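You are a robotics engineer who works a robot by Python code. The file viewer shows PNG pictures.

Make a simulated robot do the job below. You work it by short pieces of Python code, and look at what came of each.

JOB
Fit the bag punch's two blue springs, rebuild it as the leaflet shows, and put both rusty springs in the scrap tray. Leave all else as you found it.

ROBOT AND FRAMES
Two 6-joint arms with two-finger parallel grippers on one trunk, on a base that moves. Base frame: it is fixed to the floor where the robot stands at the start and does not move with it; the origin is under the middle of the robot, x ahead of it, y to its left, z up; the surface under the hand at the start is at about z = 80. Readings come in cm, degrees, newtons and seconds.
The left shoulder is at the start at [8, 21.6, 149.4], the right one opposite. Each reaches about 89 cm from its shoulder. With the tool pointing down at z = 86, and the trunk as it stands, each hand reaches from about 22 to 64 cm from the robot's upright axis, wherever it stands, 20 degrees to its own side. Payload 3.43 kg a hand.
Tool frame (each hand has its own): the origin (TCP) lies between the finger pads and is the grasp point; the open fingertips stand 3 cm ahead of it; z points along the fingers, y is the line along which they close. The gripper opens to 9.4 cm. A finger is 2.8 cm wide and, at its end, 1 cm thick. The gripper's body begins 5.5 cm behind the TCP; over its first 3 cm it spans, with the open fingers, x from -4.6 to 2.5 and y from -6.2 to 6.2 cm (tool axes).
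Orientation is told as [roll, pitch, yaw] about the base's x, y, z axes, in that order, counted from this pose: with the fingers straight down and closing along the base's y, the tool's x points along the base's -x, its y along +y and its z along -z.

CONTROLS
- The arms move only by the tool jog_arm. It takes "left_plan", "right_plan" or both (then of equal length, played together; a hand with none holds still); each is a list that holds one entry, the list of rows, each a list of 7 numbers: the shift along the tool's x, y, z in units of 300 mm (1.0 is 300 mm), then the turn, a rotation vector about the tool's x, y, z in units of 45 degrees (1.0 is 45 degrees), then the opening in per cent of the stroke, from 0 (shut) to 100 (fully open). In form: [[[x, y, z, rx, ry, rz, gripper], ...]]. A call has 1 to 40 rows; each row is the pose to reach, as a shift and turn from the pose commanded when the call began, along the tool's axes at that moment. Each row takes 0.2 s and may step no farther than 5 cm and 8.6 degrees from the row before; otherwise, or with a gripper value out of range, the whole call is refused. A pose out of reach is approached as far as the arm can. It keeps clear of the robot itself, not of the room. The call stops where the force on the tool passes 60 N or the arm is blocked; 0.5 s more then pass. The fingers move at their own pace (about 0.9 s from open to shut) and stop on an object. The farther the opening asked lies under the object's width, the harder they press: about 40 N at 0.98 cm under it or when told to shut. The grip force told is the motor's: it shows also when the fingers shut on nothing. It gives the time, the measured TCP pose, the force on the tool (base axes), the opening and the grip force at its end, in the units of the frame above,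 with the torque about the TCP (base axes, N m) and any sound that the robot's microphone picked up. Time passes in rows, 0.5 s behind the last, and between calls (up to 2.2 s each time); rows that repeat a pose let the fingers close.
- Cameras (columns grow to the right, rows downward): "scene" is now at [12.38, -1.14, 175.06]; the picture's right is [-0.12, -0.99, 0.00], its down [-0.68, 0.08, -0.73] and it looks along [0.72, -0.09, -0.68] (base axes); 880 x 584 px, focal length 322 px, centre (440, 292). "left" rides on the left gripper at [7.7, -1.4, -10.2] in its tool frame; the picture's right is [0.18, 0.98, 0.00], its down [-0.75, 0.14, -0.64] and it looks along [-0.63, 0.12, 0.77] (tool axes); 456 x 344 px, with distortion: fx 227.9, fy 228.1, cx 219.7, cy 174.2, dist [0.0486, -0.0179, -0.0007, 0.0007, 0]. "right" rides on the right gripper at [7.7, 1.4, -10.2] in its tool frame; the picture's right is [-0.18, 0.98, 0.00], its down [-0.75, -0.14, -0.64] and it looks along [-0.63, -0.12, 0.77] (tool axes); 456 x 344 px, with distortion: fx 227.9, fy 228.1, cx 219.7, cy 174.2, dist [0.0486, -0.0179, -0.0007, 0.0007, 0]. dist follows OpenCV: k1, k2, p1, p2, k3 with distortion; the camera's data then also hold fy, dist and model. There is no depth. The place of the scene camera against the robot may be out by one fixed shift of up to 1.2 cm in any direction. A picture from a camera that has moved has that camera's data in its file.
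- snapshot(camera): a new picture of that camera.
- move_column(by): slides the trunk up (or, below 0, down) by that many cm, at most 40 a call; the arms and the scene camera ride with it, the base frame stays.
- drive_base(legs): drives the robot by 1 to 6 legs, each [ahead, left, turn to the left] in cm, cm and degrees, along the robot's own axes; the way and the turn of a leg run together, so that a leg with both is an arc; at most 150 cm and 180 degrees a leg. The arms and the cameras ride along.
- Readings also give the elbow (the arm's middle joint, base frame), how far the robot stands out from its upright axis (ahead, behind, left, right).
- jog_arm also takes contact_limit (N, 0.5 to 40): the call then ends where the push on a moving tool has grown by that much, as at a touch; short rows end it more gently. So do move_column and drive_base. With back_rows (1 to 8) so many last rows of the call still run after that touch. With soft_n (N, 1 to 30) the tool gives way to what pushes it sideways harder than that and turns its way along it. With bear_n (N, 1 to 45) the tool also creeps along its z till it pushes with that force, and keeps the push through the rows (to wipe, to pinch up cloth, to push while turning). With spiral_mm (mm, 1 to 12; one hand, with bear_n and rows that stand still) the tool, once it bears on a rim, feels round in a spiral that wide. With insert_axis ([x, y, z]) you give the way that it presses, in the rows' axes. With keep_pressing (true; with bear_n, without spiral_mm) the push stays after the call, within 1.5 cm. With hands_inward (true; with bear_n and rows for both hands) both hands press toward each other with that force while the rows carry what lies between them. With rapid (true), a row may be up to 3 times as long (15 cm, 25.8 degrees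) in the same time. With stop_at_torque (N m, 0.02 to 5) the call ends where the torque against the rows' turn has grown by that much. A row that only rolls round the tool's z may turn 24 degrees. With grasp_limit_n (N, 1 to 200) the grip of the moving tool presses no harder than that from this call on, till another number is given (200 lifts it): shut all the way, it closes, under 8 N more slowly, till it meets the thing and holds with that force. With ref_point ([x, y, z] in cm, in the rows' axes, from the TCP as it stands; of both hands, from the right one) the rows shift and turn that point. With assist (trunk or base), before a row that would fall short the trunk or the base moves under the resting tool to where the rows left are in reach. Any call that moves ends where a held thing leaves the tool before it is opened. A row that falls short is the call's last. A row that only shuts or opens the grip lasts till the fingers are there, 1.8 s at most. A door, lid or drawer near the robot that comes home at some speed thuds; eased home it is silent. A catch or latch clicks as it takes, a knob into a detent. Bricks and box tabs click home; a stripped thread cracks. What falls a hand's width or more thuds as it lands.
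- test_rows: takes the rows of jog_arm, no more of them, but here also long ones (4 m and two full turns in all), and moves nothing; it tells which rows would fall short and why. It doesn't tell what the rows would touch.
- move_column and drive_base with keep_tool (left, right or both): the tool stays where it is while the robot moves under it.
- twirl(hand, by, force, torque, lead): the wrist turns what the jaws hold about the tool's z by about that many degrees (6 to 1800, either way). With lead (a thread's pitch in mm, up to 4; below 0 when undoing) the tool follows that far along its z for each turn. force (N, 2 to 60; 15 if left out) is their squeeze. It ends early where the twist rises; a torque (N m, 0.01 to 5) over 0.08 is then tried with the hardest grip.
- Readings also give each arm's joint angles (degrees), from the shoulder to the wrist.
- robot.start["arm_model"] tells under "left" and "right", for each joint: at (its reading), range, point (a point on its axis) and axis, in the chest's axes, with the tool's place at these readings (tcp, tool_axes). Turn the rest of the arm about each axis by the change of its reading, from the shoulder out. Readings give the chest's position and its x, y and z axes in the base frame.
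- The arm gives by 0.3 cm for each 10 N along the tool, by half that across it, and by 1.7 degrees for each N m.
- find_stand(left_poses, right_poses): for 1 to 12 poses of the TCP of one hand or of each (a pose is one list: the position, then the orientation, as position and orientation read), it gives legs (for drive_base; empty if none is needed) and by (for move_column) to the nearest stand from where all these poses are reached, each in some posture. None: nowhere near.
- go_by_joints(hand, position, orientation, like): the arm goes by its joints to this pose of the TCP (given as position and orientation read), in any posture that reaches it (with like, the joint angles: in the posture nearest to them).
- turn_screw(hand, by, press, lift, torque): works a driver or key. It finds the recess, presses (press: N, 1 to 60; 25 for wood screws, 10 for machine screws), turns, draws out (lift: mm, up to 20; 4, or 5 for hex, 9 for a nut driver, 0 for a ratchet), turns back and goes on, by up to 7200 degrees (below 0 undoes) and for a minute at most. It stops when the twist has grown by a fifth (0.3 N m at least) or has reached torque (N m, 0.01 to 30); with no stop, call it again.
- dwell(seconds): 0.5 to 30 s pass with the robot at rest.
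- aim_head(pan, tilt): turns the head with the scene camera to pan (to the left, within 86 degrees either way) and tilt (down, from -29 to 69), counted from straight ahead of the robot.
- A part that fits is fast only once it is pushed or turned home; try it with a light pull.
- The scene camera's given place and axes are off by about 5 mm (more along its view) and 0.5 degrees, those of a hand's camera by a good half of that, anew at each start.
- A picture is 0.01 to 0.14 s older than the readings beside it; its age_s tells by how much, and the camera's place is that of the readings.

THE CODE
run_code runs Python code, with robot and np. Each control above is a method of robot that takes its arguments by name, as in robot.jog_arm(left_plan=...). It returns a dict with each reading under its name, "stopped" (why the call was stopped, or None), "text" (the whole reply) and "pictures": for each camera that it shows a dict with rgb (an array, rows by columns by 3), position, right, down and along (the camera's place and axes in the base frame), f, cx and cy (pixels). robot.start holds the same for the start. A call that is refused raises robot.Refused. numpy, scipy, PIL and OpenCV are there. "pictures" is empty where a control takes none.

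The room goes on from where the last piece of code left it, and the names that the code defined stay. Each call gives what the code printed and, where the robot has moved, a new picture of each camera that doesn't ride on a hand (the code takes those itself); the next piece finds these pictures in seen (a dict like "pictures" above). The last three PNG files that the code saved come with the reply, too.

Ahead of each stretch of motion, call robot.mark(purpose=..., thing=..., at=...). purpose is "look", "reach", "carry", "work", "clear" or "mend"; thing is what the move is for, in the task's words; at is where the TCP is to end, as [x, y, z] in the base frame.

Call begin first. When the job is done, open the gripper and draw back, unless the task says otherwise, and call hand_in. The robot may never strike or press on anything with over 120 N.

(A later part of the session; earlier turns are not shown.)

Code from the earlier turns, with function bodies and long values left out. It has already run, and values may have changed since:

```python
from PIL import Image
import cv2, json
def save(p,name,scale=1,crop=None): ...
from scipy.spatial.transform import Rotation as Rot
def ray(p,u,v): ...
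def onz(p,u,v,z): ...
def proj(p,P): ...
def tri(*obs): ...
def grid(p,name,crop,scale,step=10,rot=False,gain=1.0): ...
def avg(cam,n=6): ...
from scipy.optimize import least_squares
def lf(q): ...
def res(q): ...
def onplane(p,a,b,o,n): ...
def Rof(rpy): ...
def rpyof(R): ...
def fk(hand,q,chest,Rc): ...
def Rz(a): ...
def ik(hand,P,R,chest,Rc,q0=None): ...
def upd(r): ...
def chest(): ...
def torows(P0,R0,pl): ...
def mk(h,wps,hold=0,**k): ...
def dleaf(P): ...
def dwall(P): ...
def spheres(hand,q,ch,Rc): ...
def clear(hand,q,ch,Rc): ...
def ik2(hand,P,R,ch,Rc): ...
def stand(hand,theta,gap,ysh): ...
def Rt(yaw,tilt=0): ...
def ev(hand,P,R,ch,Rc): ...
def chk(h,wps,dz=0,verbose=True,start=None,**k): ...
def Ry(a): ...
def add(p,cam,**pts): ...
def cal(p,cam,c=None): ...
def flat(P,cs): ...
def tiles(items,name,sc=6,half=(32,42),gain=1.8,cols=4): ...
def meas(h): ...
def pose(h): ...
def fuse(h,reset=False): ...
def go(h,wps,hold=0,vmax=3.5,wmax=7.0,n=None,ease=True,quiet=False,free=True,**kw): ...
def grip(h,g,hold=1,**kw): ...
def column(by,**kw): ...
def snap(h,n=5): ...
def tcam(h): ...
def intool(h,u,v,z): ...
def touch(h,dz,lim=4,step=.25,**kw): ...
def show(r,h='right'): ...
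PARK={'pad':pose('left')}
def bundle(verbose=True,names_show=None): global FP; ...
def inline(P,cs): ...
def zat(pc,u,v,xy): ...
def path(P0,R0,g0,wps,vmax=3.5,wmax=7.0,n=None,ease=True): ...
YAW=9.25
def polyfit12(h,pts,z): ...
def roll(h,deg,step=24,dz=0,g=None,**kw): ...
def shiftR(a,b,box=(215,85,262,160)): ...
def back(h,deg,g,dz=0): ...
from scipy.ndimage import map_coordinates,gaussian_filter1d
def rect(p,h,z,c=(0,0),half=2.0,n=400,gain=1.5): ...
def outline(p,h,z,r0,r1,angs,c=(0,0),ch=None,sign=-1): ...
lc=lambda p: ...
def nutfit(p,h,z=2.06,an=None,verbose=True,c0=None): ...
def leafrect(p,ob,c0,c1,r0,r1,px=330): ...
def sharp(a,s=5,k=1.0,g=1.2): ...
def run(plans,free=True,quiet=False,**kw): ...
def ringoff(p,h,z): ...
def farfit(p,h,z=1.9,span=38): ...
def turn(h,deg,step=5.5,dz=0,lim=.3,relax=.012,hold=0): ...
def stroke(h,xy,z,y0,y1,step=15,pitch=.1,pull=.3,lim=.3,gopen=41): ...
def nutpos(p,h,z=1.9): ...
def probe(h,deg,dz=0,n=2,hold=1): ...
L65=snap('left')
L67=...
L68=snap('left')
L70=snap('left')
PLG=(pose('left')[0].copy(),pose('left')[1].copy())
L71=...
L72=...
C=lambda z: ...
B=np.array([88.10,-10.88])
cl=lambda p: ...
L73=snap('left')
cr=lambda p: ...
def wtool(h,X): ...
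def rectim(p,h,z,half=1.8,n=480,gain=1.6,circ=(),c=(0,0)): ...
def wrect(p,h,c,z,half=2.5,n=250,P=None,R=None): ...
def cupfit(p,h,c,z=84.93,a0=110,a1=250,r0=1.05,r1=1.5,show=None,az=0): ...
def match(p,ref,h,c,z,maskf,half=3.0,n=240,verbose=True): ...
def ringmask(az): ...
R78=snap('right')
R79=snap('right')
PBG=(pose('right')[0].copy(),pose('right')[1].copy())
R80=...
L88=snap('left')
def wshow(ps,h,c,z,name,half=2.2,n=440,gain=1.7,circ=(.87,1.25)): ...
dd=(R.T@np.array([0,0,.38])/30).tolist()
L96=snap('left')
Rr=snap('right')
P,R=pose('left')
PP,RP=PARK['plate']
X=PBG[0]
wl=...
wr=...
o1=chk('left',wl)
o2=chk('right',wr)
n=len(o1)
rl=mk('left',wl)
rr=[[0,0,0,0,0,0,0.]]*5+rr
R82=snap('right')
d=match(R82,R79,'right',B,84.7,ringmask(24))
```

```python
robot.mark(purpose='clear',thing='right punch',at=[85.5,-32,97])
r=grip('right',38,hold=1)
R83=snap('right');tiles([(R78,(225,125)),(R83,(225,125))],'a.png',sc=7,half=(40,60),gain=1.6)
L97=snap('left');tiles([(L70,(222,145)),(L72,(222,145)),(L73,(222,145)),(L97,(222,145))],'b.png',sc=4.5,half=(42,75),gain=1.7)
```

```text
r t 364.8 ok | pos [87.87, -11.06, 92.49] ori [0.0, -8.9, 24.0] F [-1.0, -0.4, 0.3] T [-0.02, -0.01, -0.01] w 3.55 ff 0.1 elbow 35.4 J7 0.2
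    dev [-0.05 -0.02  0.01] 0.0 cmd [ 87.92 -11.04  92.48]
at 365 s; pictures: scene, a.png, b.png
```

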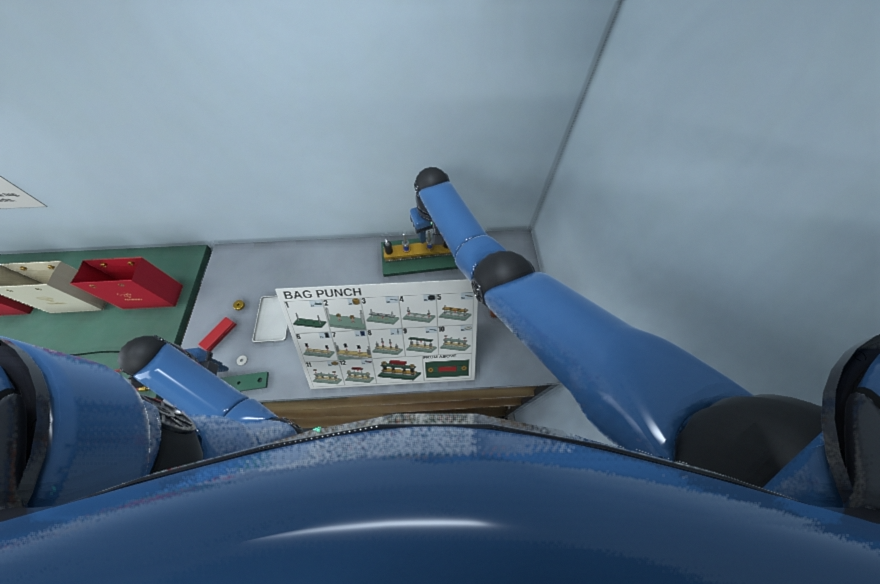

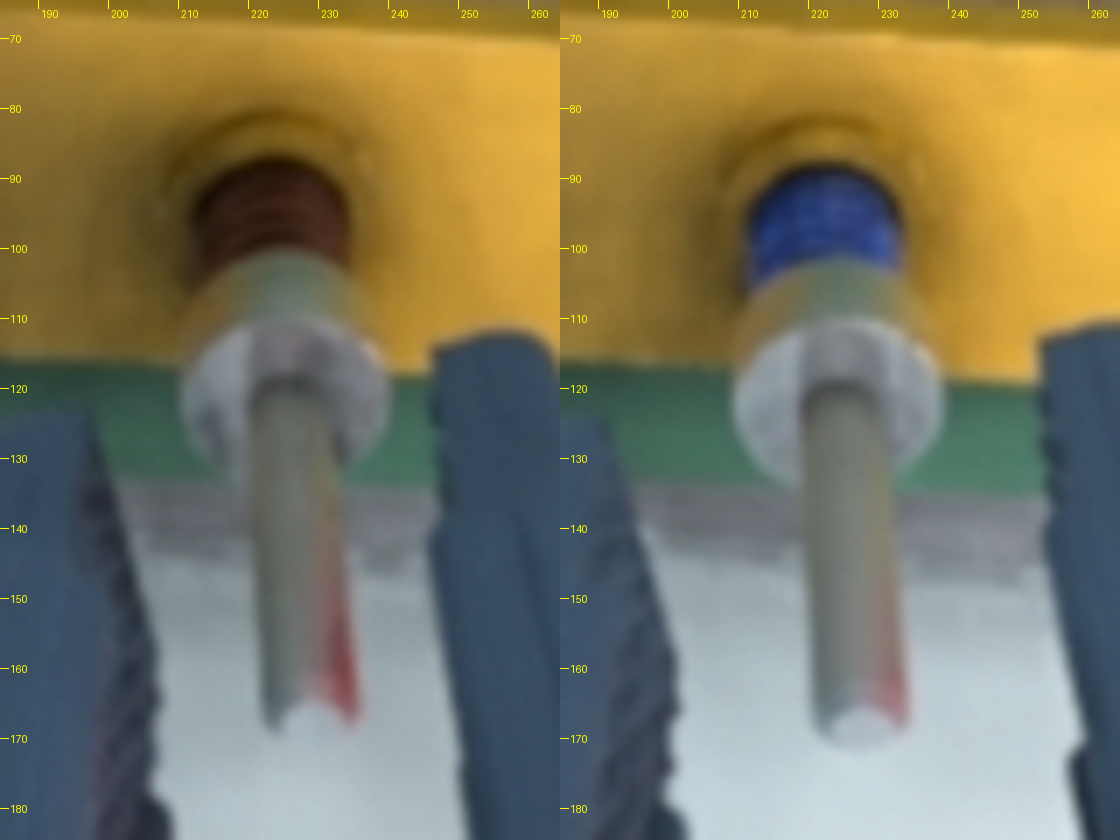

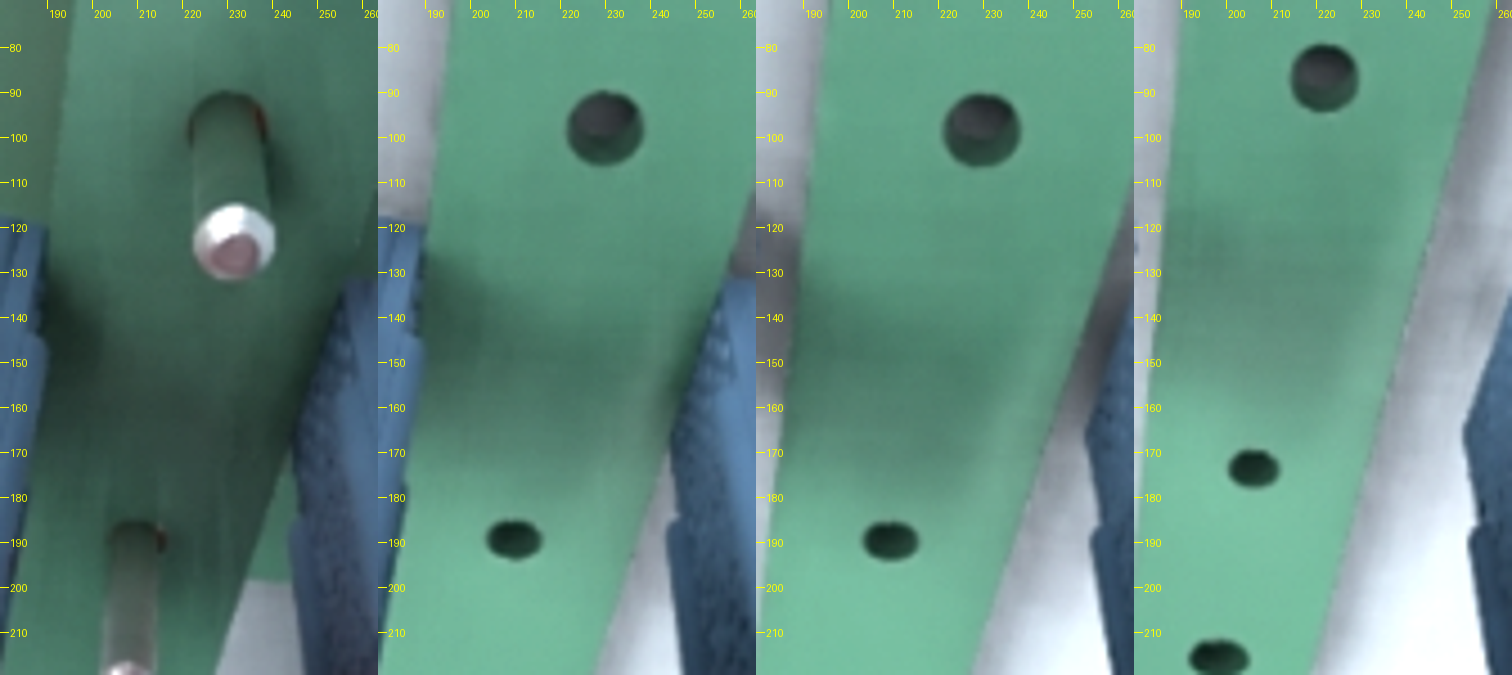

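```python
def holes(p,guess,rad=11):
    out=[];f=p['rgb'].astype(float);g=f[...,1]-.5*(f[...,0]+f[...,2])*.0
    for (u,v) in guess:
        for it in range(3):
            U,V=np.meshgrid(np.arange(int(u)-rad,int(u)+rad+1),np.arange(int(v)-rad,int(v)+rad+1));w=g[V,U];rr=np.hypot(U-u,V-v)
            bg=np.median(w[(rr>rad-2)&(rr<=rad)]);m=np.clip((bg-w)/bg/.3,0,1)*(rr<rad-1);m[m<.3]=0;u=(m*U).sum()/m.sum();v=(m*V).sum()/m.sum()
        out.append((u,v))
    return np.array(out)
h72=holes(L72,[(229.7,98.2),(209.6,189.5)],12);h97=holes(L97,[(221.5,87),(206,173.7)],11);print(h72,h97)
zt=2.32
a=np.array([intool('left',*uv,zt) for uv in h72]);print(a,np.linalg.norm(a[0]-a[1]))
for dz in (1.8,1.95,2.1):
    b=np.array([intool('left',*uv,zt+dz) for uv in h97]);print(dz,b.round(2).tolist(),np.linalg.norm(b[0]-b[1]).round(3),(b-a).mean(0),np.degrees(np.arctan2(*(b[0]-b[1])[[1,0]])-np.arctan2(*(a[0]-a[1])[[1,0]])))
```

```text
[[229.98  98.18]
 [210.1  187.94]] [[221.81  86.96]
 [206.2  173.63]]
[[ 3.35 -0.02  2.32]
 [-3.43 -0.02  2.32]] 6.780451551258951
1.8 [[3.23, -0.43, 4.12], [-3.64, -0.36, 4.12]] 6.875 [-0.17 -0.38  1.8 ] -0.6251932084909727
1.95 [[3.18, -0.42, 4.27], [-3.77, -0.35, 4.27]] 6.949 [-0.25 -0.37  1.95] -0.6251932084909714
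2.1 [[3.13, -0.41, 4.42], [-3.89, -0.33, 4.42]] 7.024 [-0.34 -0.35  2.1 ] -0.6251932084909736
at 365 s; pictures: none, as the robot has not moved
```

```python
P,R=pose('left');T=P+R@np.array([-.17,-.37,0]);Rn=R@Rot.from_euler('z',-.5,degrees=True).as_matrix()
robot.mark(purpose='reach',thing='green top plate',at=[float(T[0]),float(T[1]),83.35])
r=go('left',[([T[0],T[1],84.6],Rn,None),([T[0],T[1],83.36],Rn,None)],n=3)
r=grip('left',0,hold=1)
L98=snap('left');tiles([(L72,(222,145)),(L98,(222,145))],'a.png',sc=6,half=(42,75),gain=1.7)
print(holes(L98,[(229.7,98.2),(209.6,189.5)],12),h72)
```

```text
l t 365.9 ok | pos [46.32, 39.75, 83.37] ori [0.2, 0.3, -80.5] F [-0.1, 0.0, 0.7] T [-0.01, 0.01, -0.04] w 5.22 ff 0.0 elbow 89.0 J7 -142.7
    dev [ 0.17 -0.02  0.01] 0.3 cmd [46.21 39.77 83.36]
l t 367.0 ok | pos [46.33, 39.76, 83.34] ori [0.2, 0.3, -80.5] F [-0.8, -0.6, 0.3] T [-0.04, -0.03, -0.02] w 3.93 ff 39.6 elbow 88.8 J7 -142.7
    dev [ 0.12 -0.01 -0.02] 0.2 cmd [46.21 39.77 83.36]
[[229.9   98.23]
 [209.99 188.26]] [[229.98  98.18]
 [210.1  187.94]]
at 367 s; pictures: scene, a.png
```

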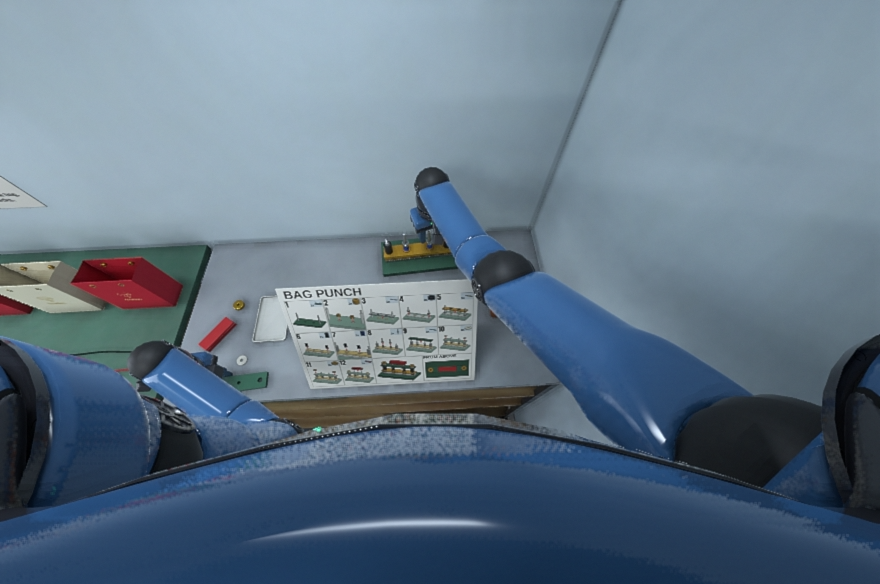

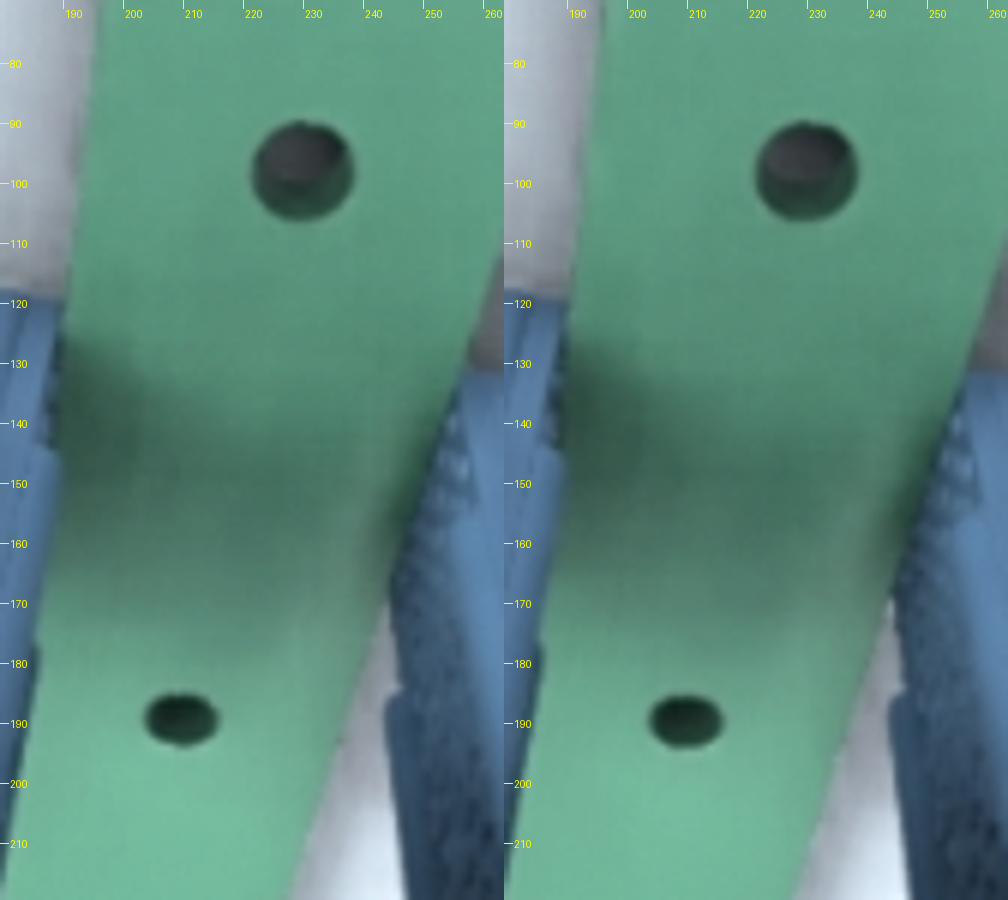

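```python
robot.mark(purpose='carry',thing='green top plate: onto the posts and punch stems',at=[87.6,-7.41,91.5])
r=column(1.7)
P,R=pose('left');Pr,Rr_=pose('right');X,RX=PLG
wl=[(P+[0,0,3],None,None,2.5),([55,41,92],None,None),([73,36,98],RX,None),([84,14,100],None,None),([87.3,-5,99.3],None,None),([87.6,-7.41,98],None,None,2.0),([87.6,-7.41,96.2],RX,None,1.5)]
wr=[(Pr+[0,0,3.5],None,None,2.5),([87,-20,98.5],Rt(16,3),None),([85.6,-34,96],Rt(YAW),None)]
o1=chk('left',wl,vmax=3.2);o2=chk('right',wr);print(o1[:,1].round(1),o2[:,1].round(1))
rl=mk('left',wl,vmax=3.2);rr=mk('right',wr);rr+=[rr[-1]]*(len(rl)-len(rr))
if min(o1[:,1].min(),o2[:,1].min())>2.3 and max(o1[:,0].max(),o2[:,0].max())<.05:
    r=run({'left':rl,'right':rr})
    L99=snap('left');Image.fromarray(np.hstack([L71['rgb'],L99['rgb']])).resize((1824,688),Image.BICUBIC).save('a.png')
    Image.fromarray(np.clip(128+2.5*(L99['rgb'].astype(float)-L71['rgb']),0,255).astype(np.uint8)).resize((1368,1032),Image.BICUBIC).save('b.png')
```

```text
left dev [ 0.22  0.11 -0.06]
right dev [ 0.03  0.01 -0.04]
column None [21.13, -16.01, 143.21]
left rows 29 maxerr 0.00 leaf 3.6@14 wall 3.1 elbow 41..95 J6min -104 J7 -142..-68 end leaf 6.8
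right rows 10 maxerr 0.00 leaf 5.7@3 wall 4.5 elbow 39..63 J6min -98 J7 -5..1 end leaf 10.3
[16.3 16.7 15.8 14.7 13.7 12.5 11.3 10.   8.7  7.5  6.3  5.3  4.3  3.7
  3.6  3.7  3.8  4.   4.2  4.4  4.6  4.9  5.3  5.8  6.4  7.   7.1  6.9
  6.8] [ 6.   6.5  6.1  5.7  5.9  6.5  7.5  8.8  9.8 10.3]
l t 374.2 ok | pos [87.86, -7.59, 96.17] ori [-0.1, 0.3, -80.8] F [-0.5, 0.1, -1.5] T [0.01, 0.01, 0.0] w 3.93 ff 39.7 elbow 40.4 J7 -68.2
    dev [ 0.26 -0.18 -0.03] 0.3 cmd [87.73 -7.5  96.19]
r t 374.2 ok | pos [85.47, -34.09, 95.91] ori [0.3, -0.2, 9.5] F [0.2, -0.7, -0.9] T [0.01, -0.03, 0.0] w 3.55 ff 0.1 elbow 63.1 J7 -6.2
    dev [-0.13 -0.09 -0.09] 0.4 cmd [ 85.53 -34.05  95.96]
at 374 s; pictures: scene, a.png, b.png
```

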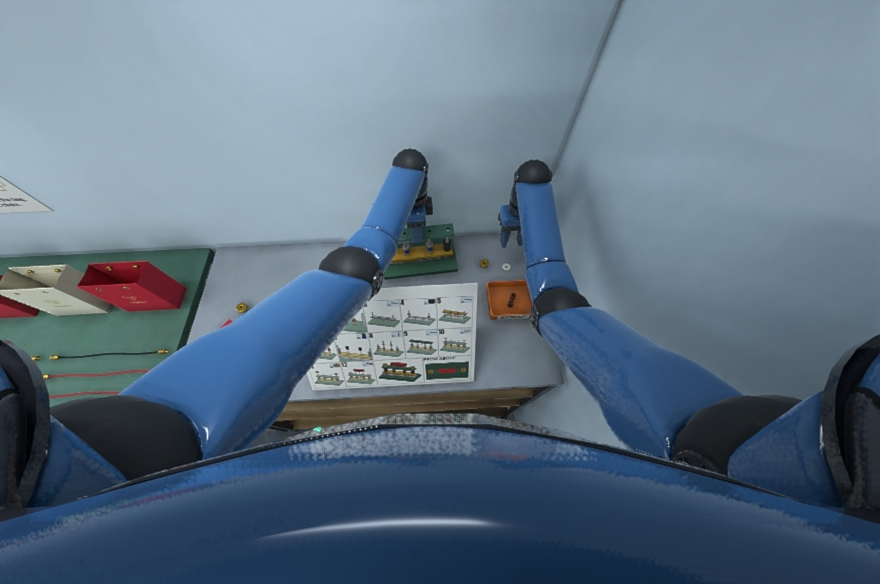

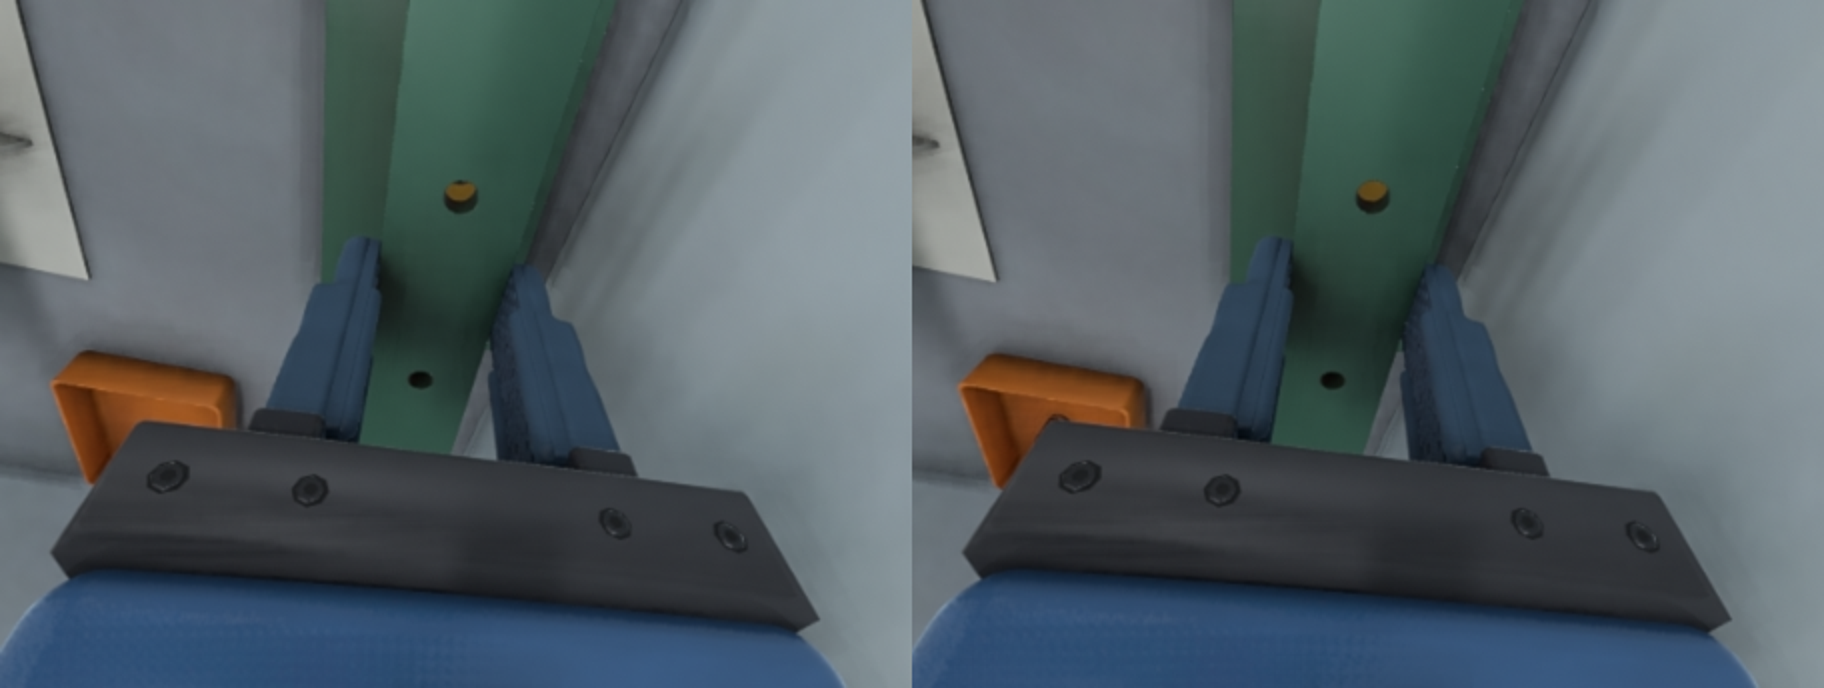

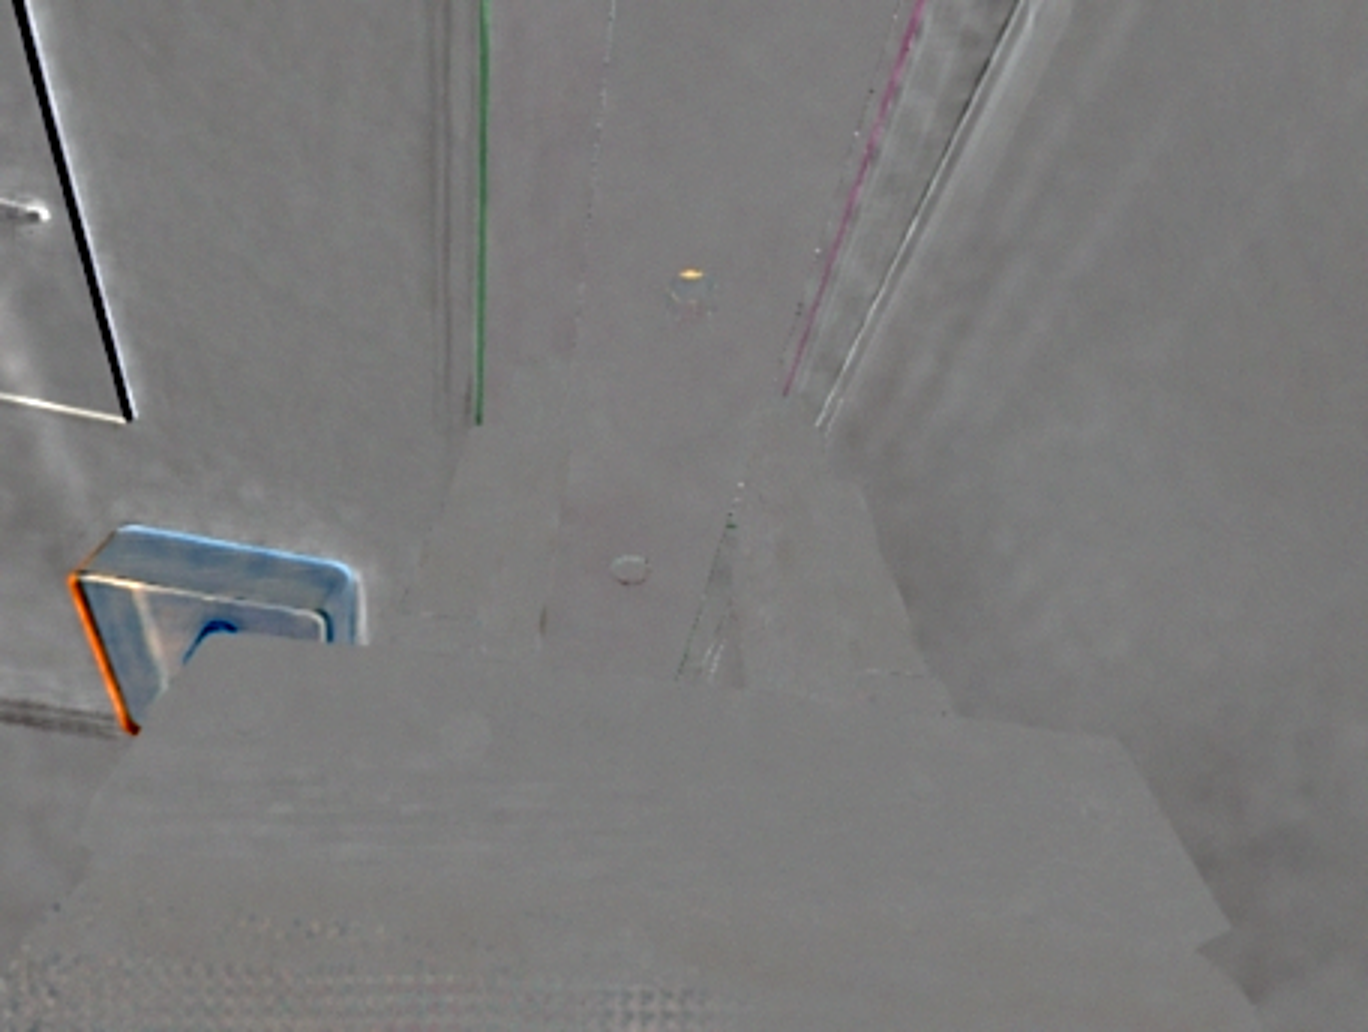

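```python
def posefit(p,ref,h,regions,prior=None,sig=(.2,.2,.12,.25,.25,.25),w=25):
    """true offset (base axes, cm; rotation deg) of p's tool pose from ref's, by static edges; regions: (polygon, z)"""
    cam=tcam(h);P0,R0=ref['tcp'],ref['R']
    def feat(q):
        f=np.log(q['rgb'].astype(float)+8);return cv2.GaussianBlur(f,(0,0),1.2)-cv2.GaussianBlur(f,(0,0),4)
    fa,fb=feat(ref),feat(p);g=np.sqrt(sum((np.gradient(fa,axis=i)**2).sum(2) for i in(0,1)));W=[];VA=[];ID=[]
    for k,(poly,z) in enumerate(regions):
        m=np.zeros(g.shape,np.uint8);cv2.fillPoly(m,[np.array(poly,np.int32)],1);m=(m>0);m&=g>.35*g[m].max();v,u=np.nonzero(m);s=max(1,len(u)//250);u,v=u[::s],v[::s]
        for a,b in zip(u,v):
            o,d=ray(cam,a,b);o=P0+R0@o;d=R0@d;W.append(o+d*(z-o[2])/d[2]);VA.append(fa[b,a]);ID.append(k)
    W=np.array(W);VA=np.array(VA);ID=np.array(ID);sc=np.array([np.sqrt((VA[ID==k]**2).sum()) for k in range(len(regions))])[ID][:,None]
    if prior is None:
        (Pa,Ra),(Pb,Rb)=ref['meas'],p['meas'];prior=np.r_[Pb-Pa,Rot.from_matrix(Rb@Ra.T).as_rotvec(degrees=True)]
    def e(x):
        R=Rot.from_rotvec(x[3:],degrees=True).as_matrix()@R0;uv=proj(cam,(W-P0-x[:3])@R)
        vb=np.stack([map_coordinates(fb[...,c],[uv[:,1],uv[:,0]],order=1,mode='nearest') for c in range(3)],1)
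        return np.r_[((vb-VA)/sc).ravel()*w,(x-prior)/np.array(sig)]
    f=least_squares(e,prior,diff_step=None,x_scale=.1,jac='3-point');cov=np.linalg.inv(f.jac.T@f.jac)
    print('prior',np.round(prior,2),'fit',f.x.round(2),'sd',np.sqrt(np.diag(cov)).round(2));return f.x
reg71=[([(154,4),(170,4),(168,134),(153,134)],81.7),([(292,4),(311,4),(272,112),(262,110)],81.7),([(3,8),(14,8),(50,140),(36,140)],80.3),([(3,127),(38,132),(38,144),(3,138)],80.3),([(3,64),(20,64),(20,78),(3,78)],80.5),([(40,172),(118,184),(118,192),(40,180)],80.3)]
x=posefit(L99,L71,'left',reg71)
print(L71['tcp'],L71['meas'][0],L99['tcp'],PLG[0])
```

```text
prior [ 0.34 -0.17 -0.02  0.3   0.05  0.1 ] fit [ 0.27 -0.24 -0.25  0.44  0.3  -0.48] sd [0.01 0.02 0.02 0.04 0.05 0.03]
[87.59 -7.41 96.2 ] [87.52 -7.42 96.19] [87.73 -7.5  96.19] [87.65 -7.4  91.48]
at 374 s; pictures: none, as the robot has not moved
```

```python
x=posefit(L99,L71,'left',reg71[:5],sig=(.15,.15,.08,.15,.15,.15),w=12)
grid(L70,'a.png',(0,0,456,260),3,20,gain=1.3)
```

```text
prior [ 0.34 -0.17 -0.02  0.3   0.05  0.1 ] fit [ 0.21 -0.1  -0.16  0.37  0.09 -0.24] sd [0.03 0.04 0.03 0.09 0.09 0.06]
at 374 s; pictures: a.png
```

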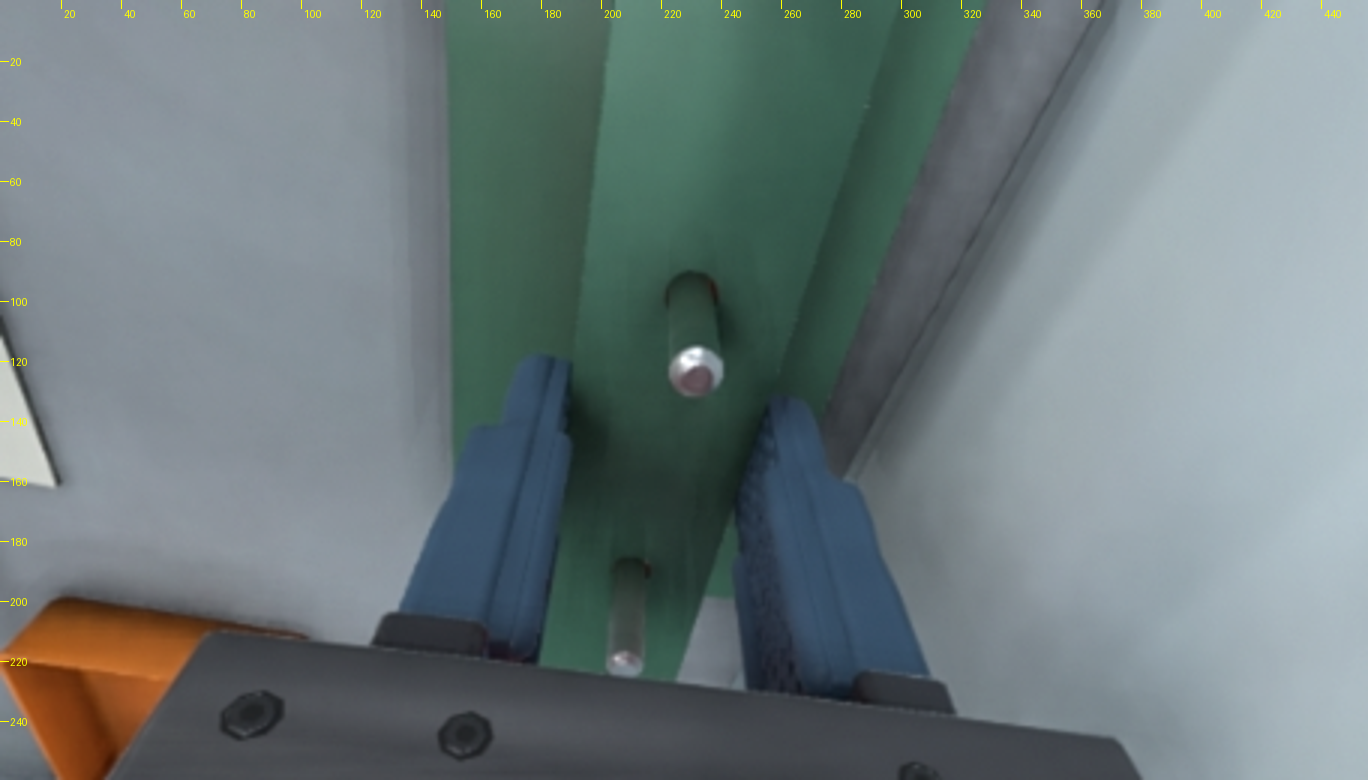

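```python
P,R=pose('left');T=P+[-.2,.15,0];Rn=Rot.from_rotvec([-.3,-.05,.15],degrees=True).as_matrix()@R
r=go('left',[([T[0],T[1],95.9],Rn,None),([T[0],T[1],94.3],Rn,None)],n=7,ease=False,contact_limit=4)
L100=snap('left');tiles([(L70,(222,145)),(L100,(222,145))],'a.png',sc=6,half=(42,80),gain=1.7)
```

```text
l t 376.2 ok | pos [87.57, -7.37, 94.19] ori [-0.1, -0.2, -80.9] F [-0.5, 0.3, -1.0] T [0.03, 0.0, 0.0] w 3.93 ff 40.0 elbow 36.4 J7 -68.6
    dev [ 0.04 -0.02 -0.11] 0.2 cmd [87.54 -7.36 94.26]
at 376 s; pictures: scene, a.png
```

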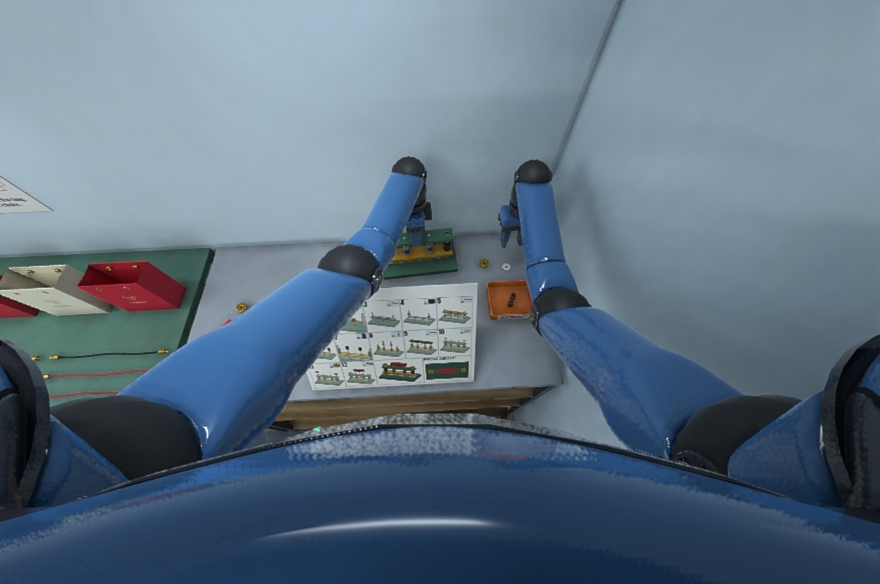

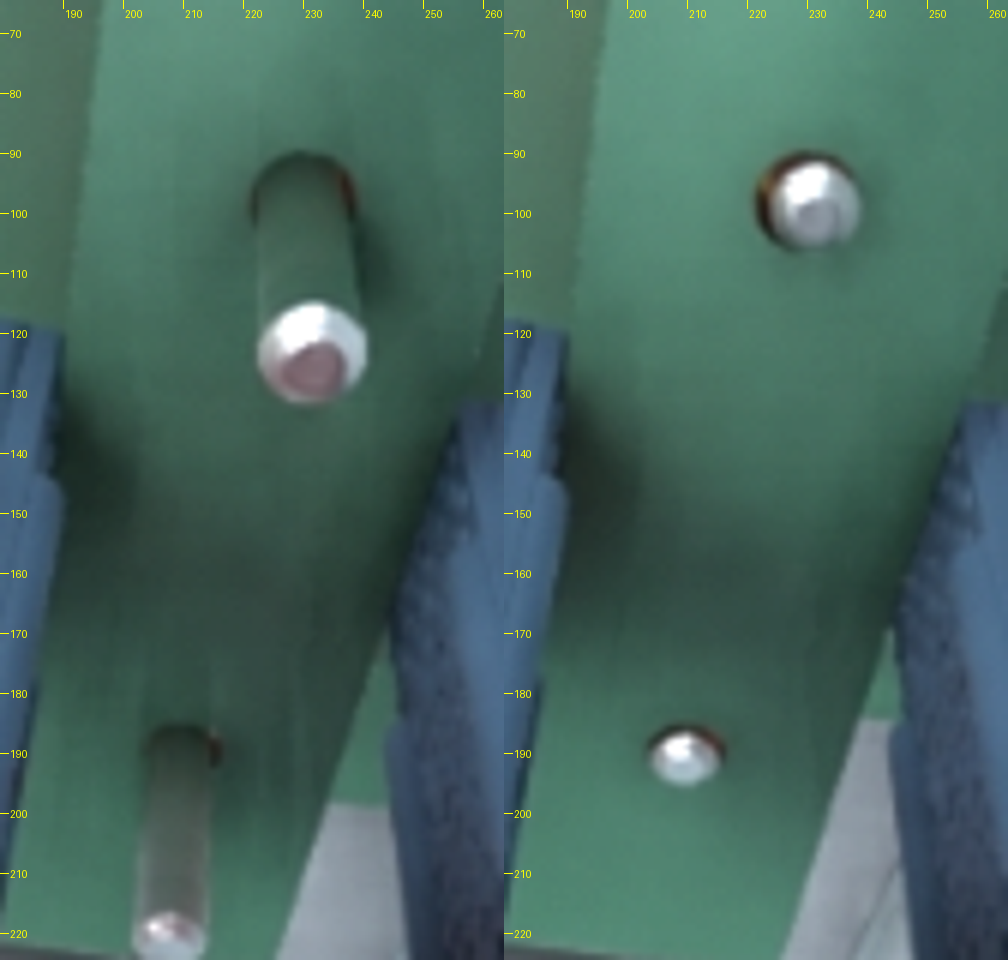

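```python
P,R=pose('left')
r=go('left',[([P[0]+.05,P[1]-.02,93.9],None,None),([P[0]+.05,P[1]-.02,90.9],None,None)],n=11,ease=False,contact_limit=5)
L101=snap('left');tiles([(L70,(222,145)),(L101,(222,145))],'a.png',sc=6,half=(42,80),gain=1.7)
S101=avg('scene',10);grid(S101,'b.png',(370,215,470,285),12,10,gain=1.4)
```

```text
l t 379.0 STOP | pos [87.58, -7.25, 91.4] ori [0.0, 0.1, -80.8] F [0.9, -0.2, 0.7] T [-0.03, -0.08, -0.01] w 3.93 ff 39.6 elbow 23.9 J7 -68.3
   >> ["stopped in row 11 (left hand): the force on the tool changed by as much as was asked; the commanded pose now lies on the row's line, as far along as the tool got"]
    dev [-0.01  0.13 -0.  ] 0.3 cmd [87.59 -7.34 91.4 ]
at 379 s; pictures: scene, a.png, b.png
```

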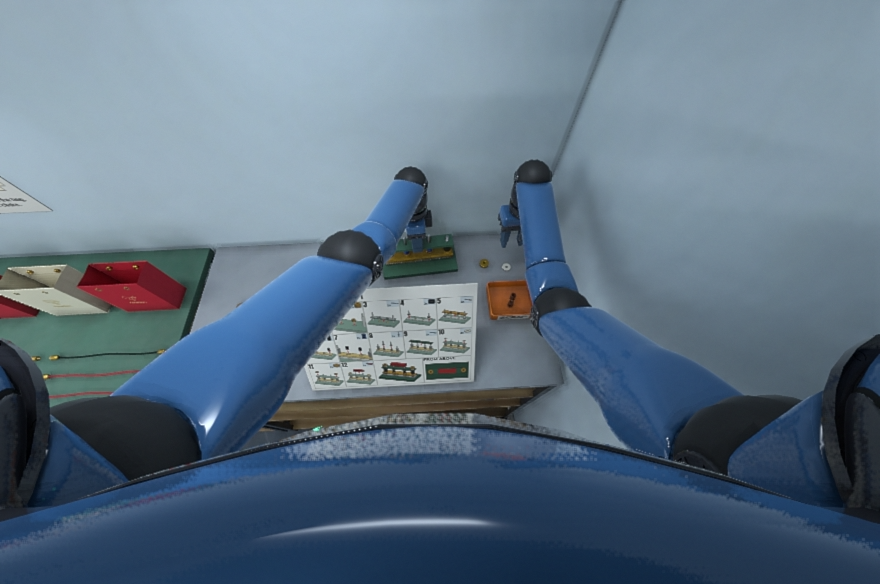

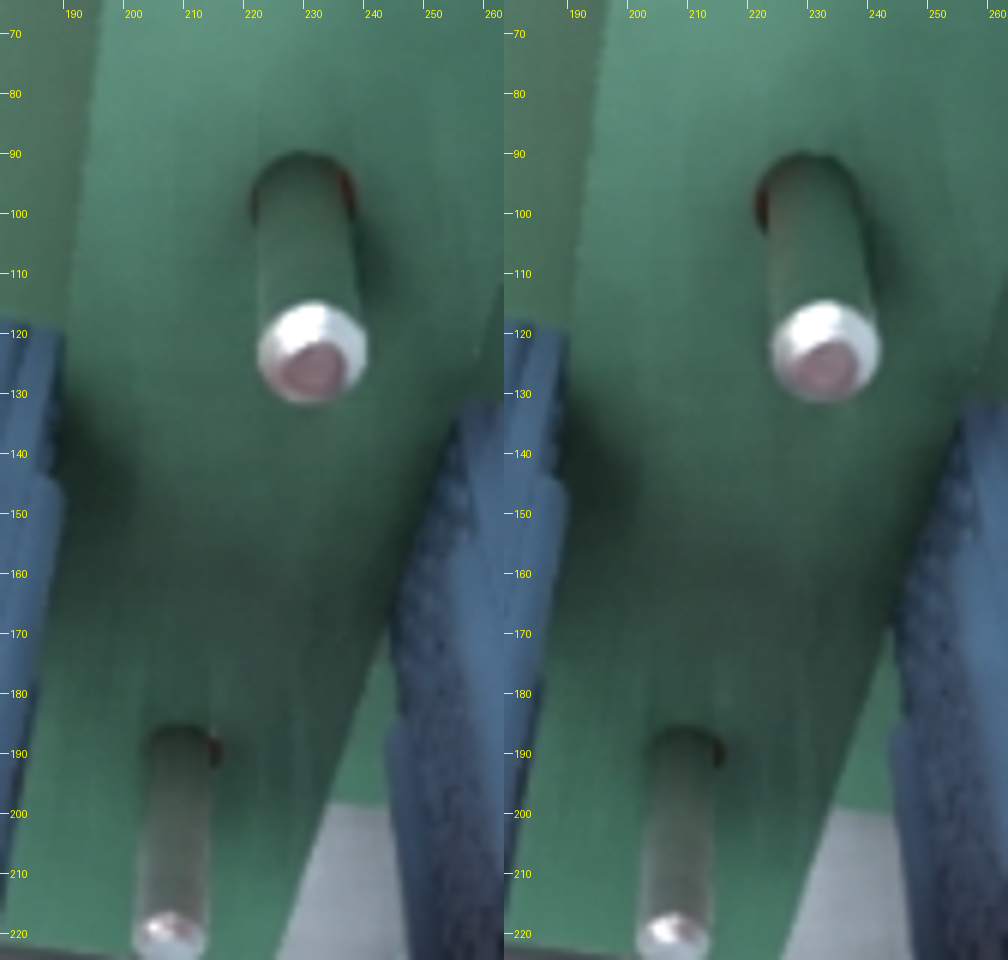

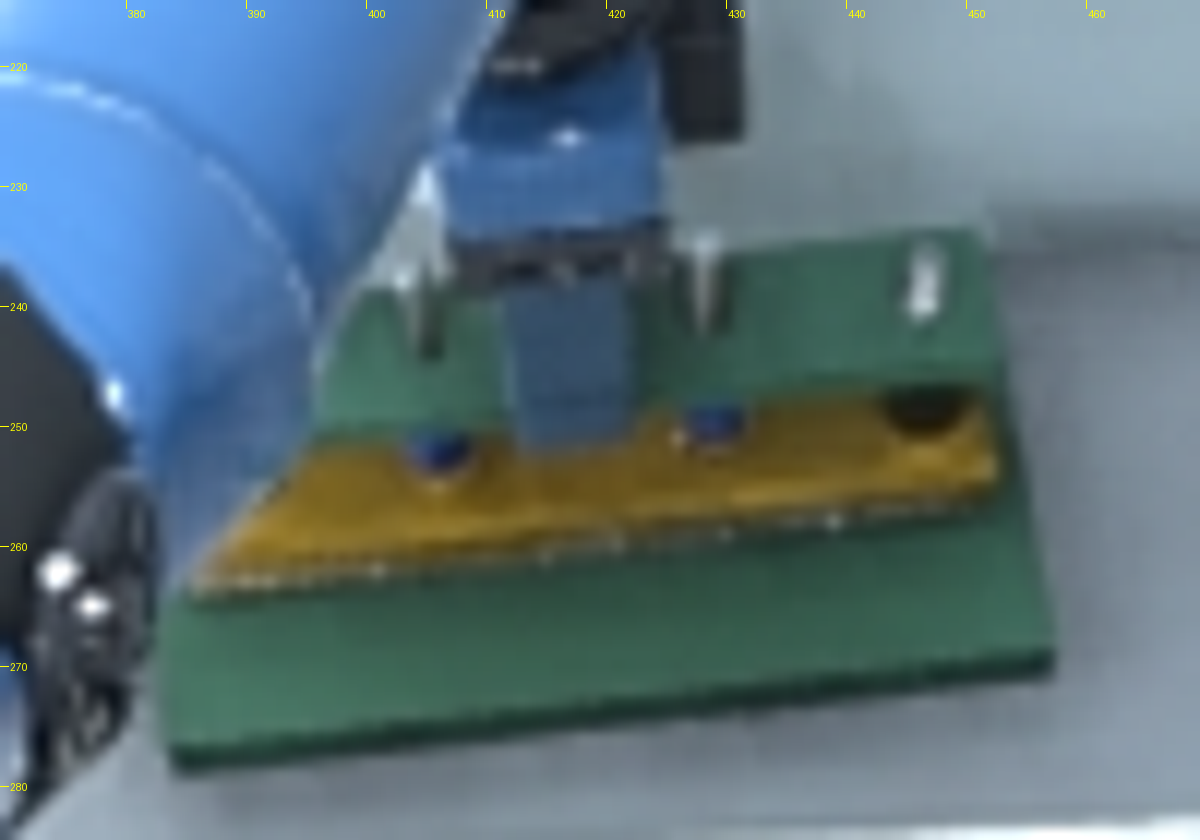

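```python
robot.mark(purpose='clear',thing='green top plate',at=[87.6,-7.35,96])
r=grip('left',54,hold=0)
P,R=pose('left');PW,RW=PARK['washL']
wl=[(P+[0,0,5],None,None,2.5),([87.3,-3,99.5],None,None),([84,14,100],None,38),([72,35,98],None,None),([57,39,92],None,None),([PW[0],PW[1],88],RW,None),([PW[0],PW[1],83.8],RW,None,2.0)]
o=chk('left',wl);print(o[:,1].round(1))
if o[:,1].min()>2.3 and o[:,0].max()<.05:
    robot.mark(purpose='reach',thing='left washer',at=list(map(float,PW)))
    r=go('left',wl)
    L102=snap('left');tiles([(L65,(218,145)),(L67,(218,145)),(L68,(218,145)),(L102,(218,145))],'a.png',sc=5.5,half=(36,36),gain=1.5)
```

```text
l t 379.8 ok | pos [87.4, -7.24, 91.46] ori [0.1, -0.3, -80.8] F [-0.3, 0.6, -0.6] T [0.0, 0.01, 0.02] w 5.05 ff 0.0 elbow 25.4 J7 -68.5
    dev [-0.19  0.1   0.06] 0.3 cmd [87.59 -7.34 91.4 ]
left rows 26 maxerr 0.00 leaf 3.4@12 wall 3.0 elbow 29..91 J6min -106 J7 -133..-68 end leaf 12.0
[ 6.9  6.7  6.8  6.6  6.   5.4  5.   4.6  4.3  4.   3.7  3.5  3.4  3.6
  4.4  5.5  6.7  8.1  9.5 10.9 12.1 12.9 12.9 12.5 12.2 12. ]
l t 385.5 ok | pos [52.84, 38.12, 83.68] ori [0.0, 0.0, -80.9] F [-0.5, 0.7, -0.7] T [-0.01, 0.0, 0.02] w 3.56 ff 0.1 elbow 81.9 J7 -133.6
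    dev [-0.16  0.08 -0.12] 0.1 cmd [52.92 38.08 83.74]
at 385 s; pictures: scene, a.png
```

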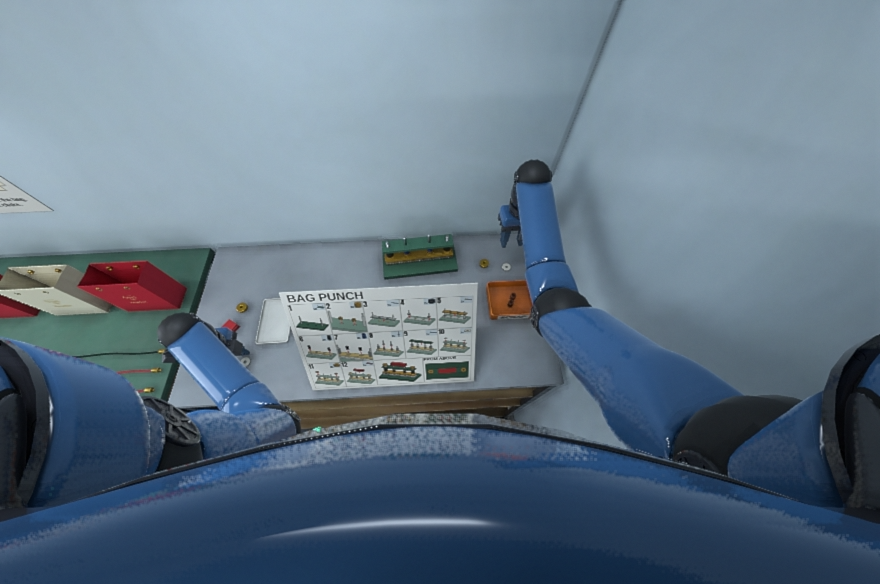

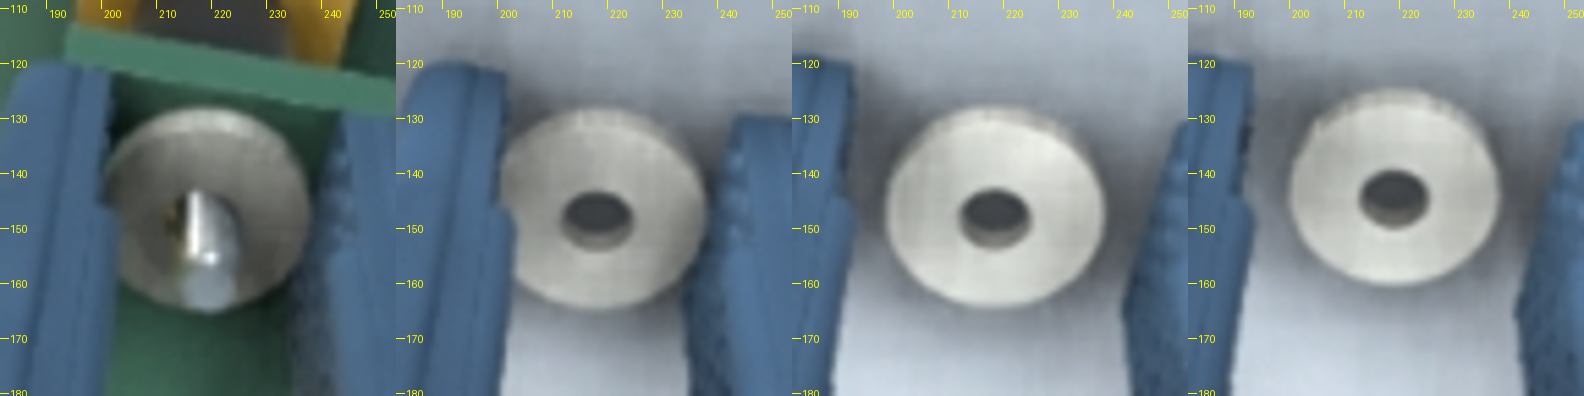

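```python
d0=intool('left',218.3,148.5,2.72);d=intool('left',219,144.5,2.72+.7);print(d0,d)
P,R=pose('left');T=P+R@np.r_[(d-d0)[:2],0];print(T)
r=go('left',[([T[0],T[1],83.45],None,None),([T[0],T[1],82.55],None,None)],n=5,ease=False,contact_limit=3)
r=grip('left',0,hold=1,grasp_limit_n=18)
L103=snap('left');tiles([(L67,(218,145)),(L103,(218,145))],'a.png',sc=9,half=(36,36),gain=1.5)
```

```text
[-0.2  -0.01  2.72] [-0.33  0.06  3.42]
[53.01 37.96 83.74]
l t 386.9 STOP | pos [53.02, 37.92, 82.99] ori [0.0, 0.0, -80.9] F [0.4, 0.1, 1.9] T [0.0, 0.02, -0.02] w 3.56 ff 0.0 elbow 80.8 J7 -133.4
   >> ["stopped in row 5 (left hand): the force on the tool changed by as much as was asked; the commanded pose now lies on the row's line, as far along as the tool got"]
    dev [ 0.01 -0.04  0.  ] 0.0 cmd [53.01 37.95 82.99]
l t 388.3 ok | pos [53.04, 37.88, 83.13] ori [0.4, 0.1, -81.0] F [1.1, -0.3, 0.1] T [0.0, 0.02, 0.02] w 2.52 ff 15.0 elbow 81.1 J7 -133.6
    dev [ 0.03 -0.07  0.14] 0.4 cmd [53.01 37.95 82.99]
at 388 s; pictures: scene, a.png
```

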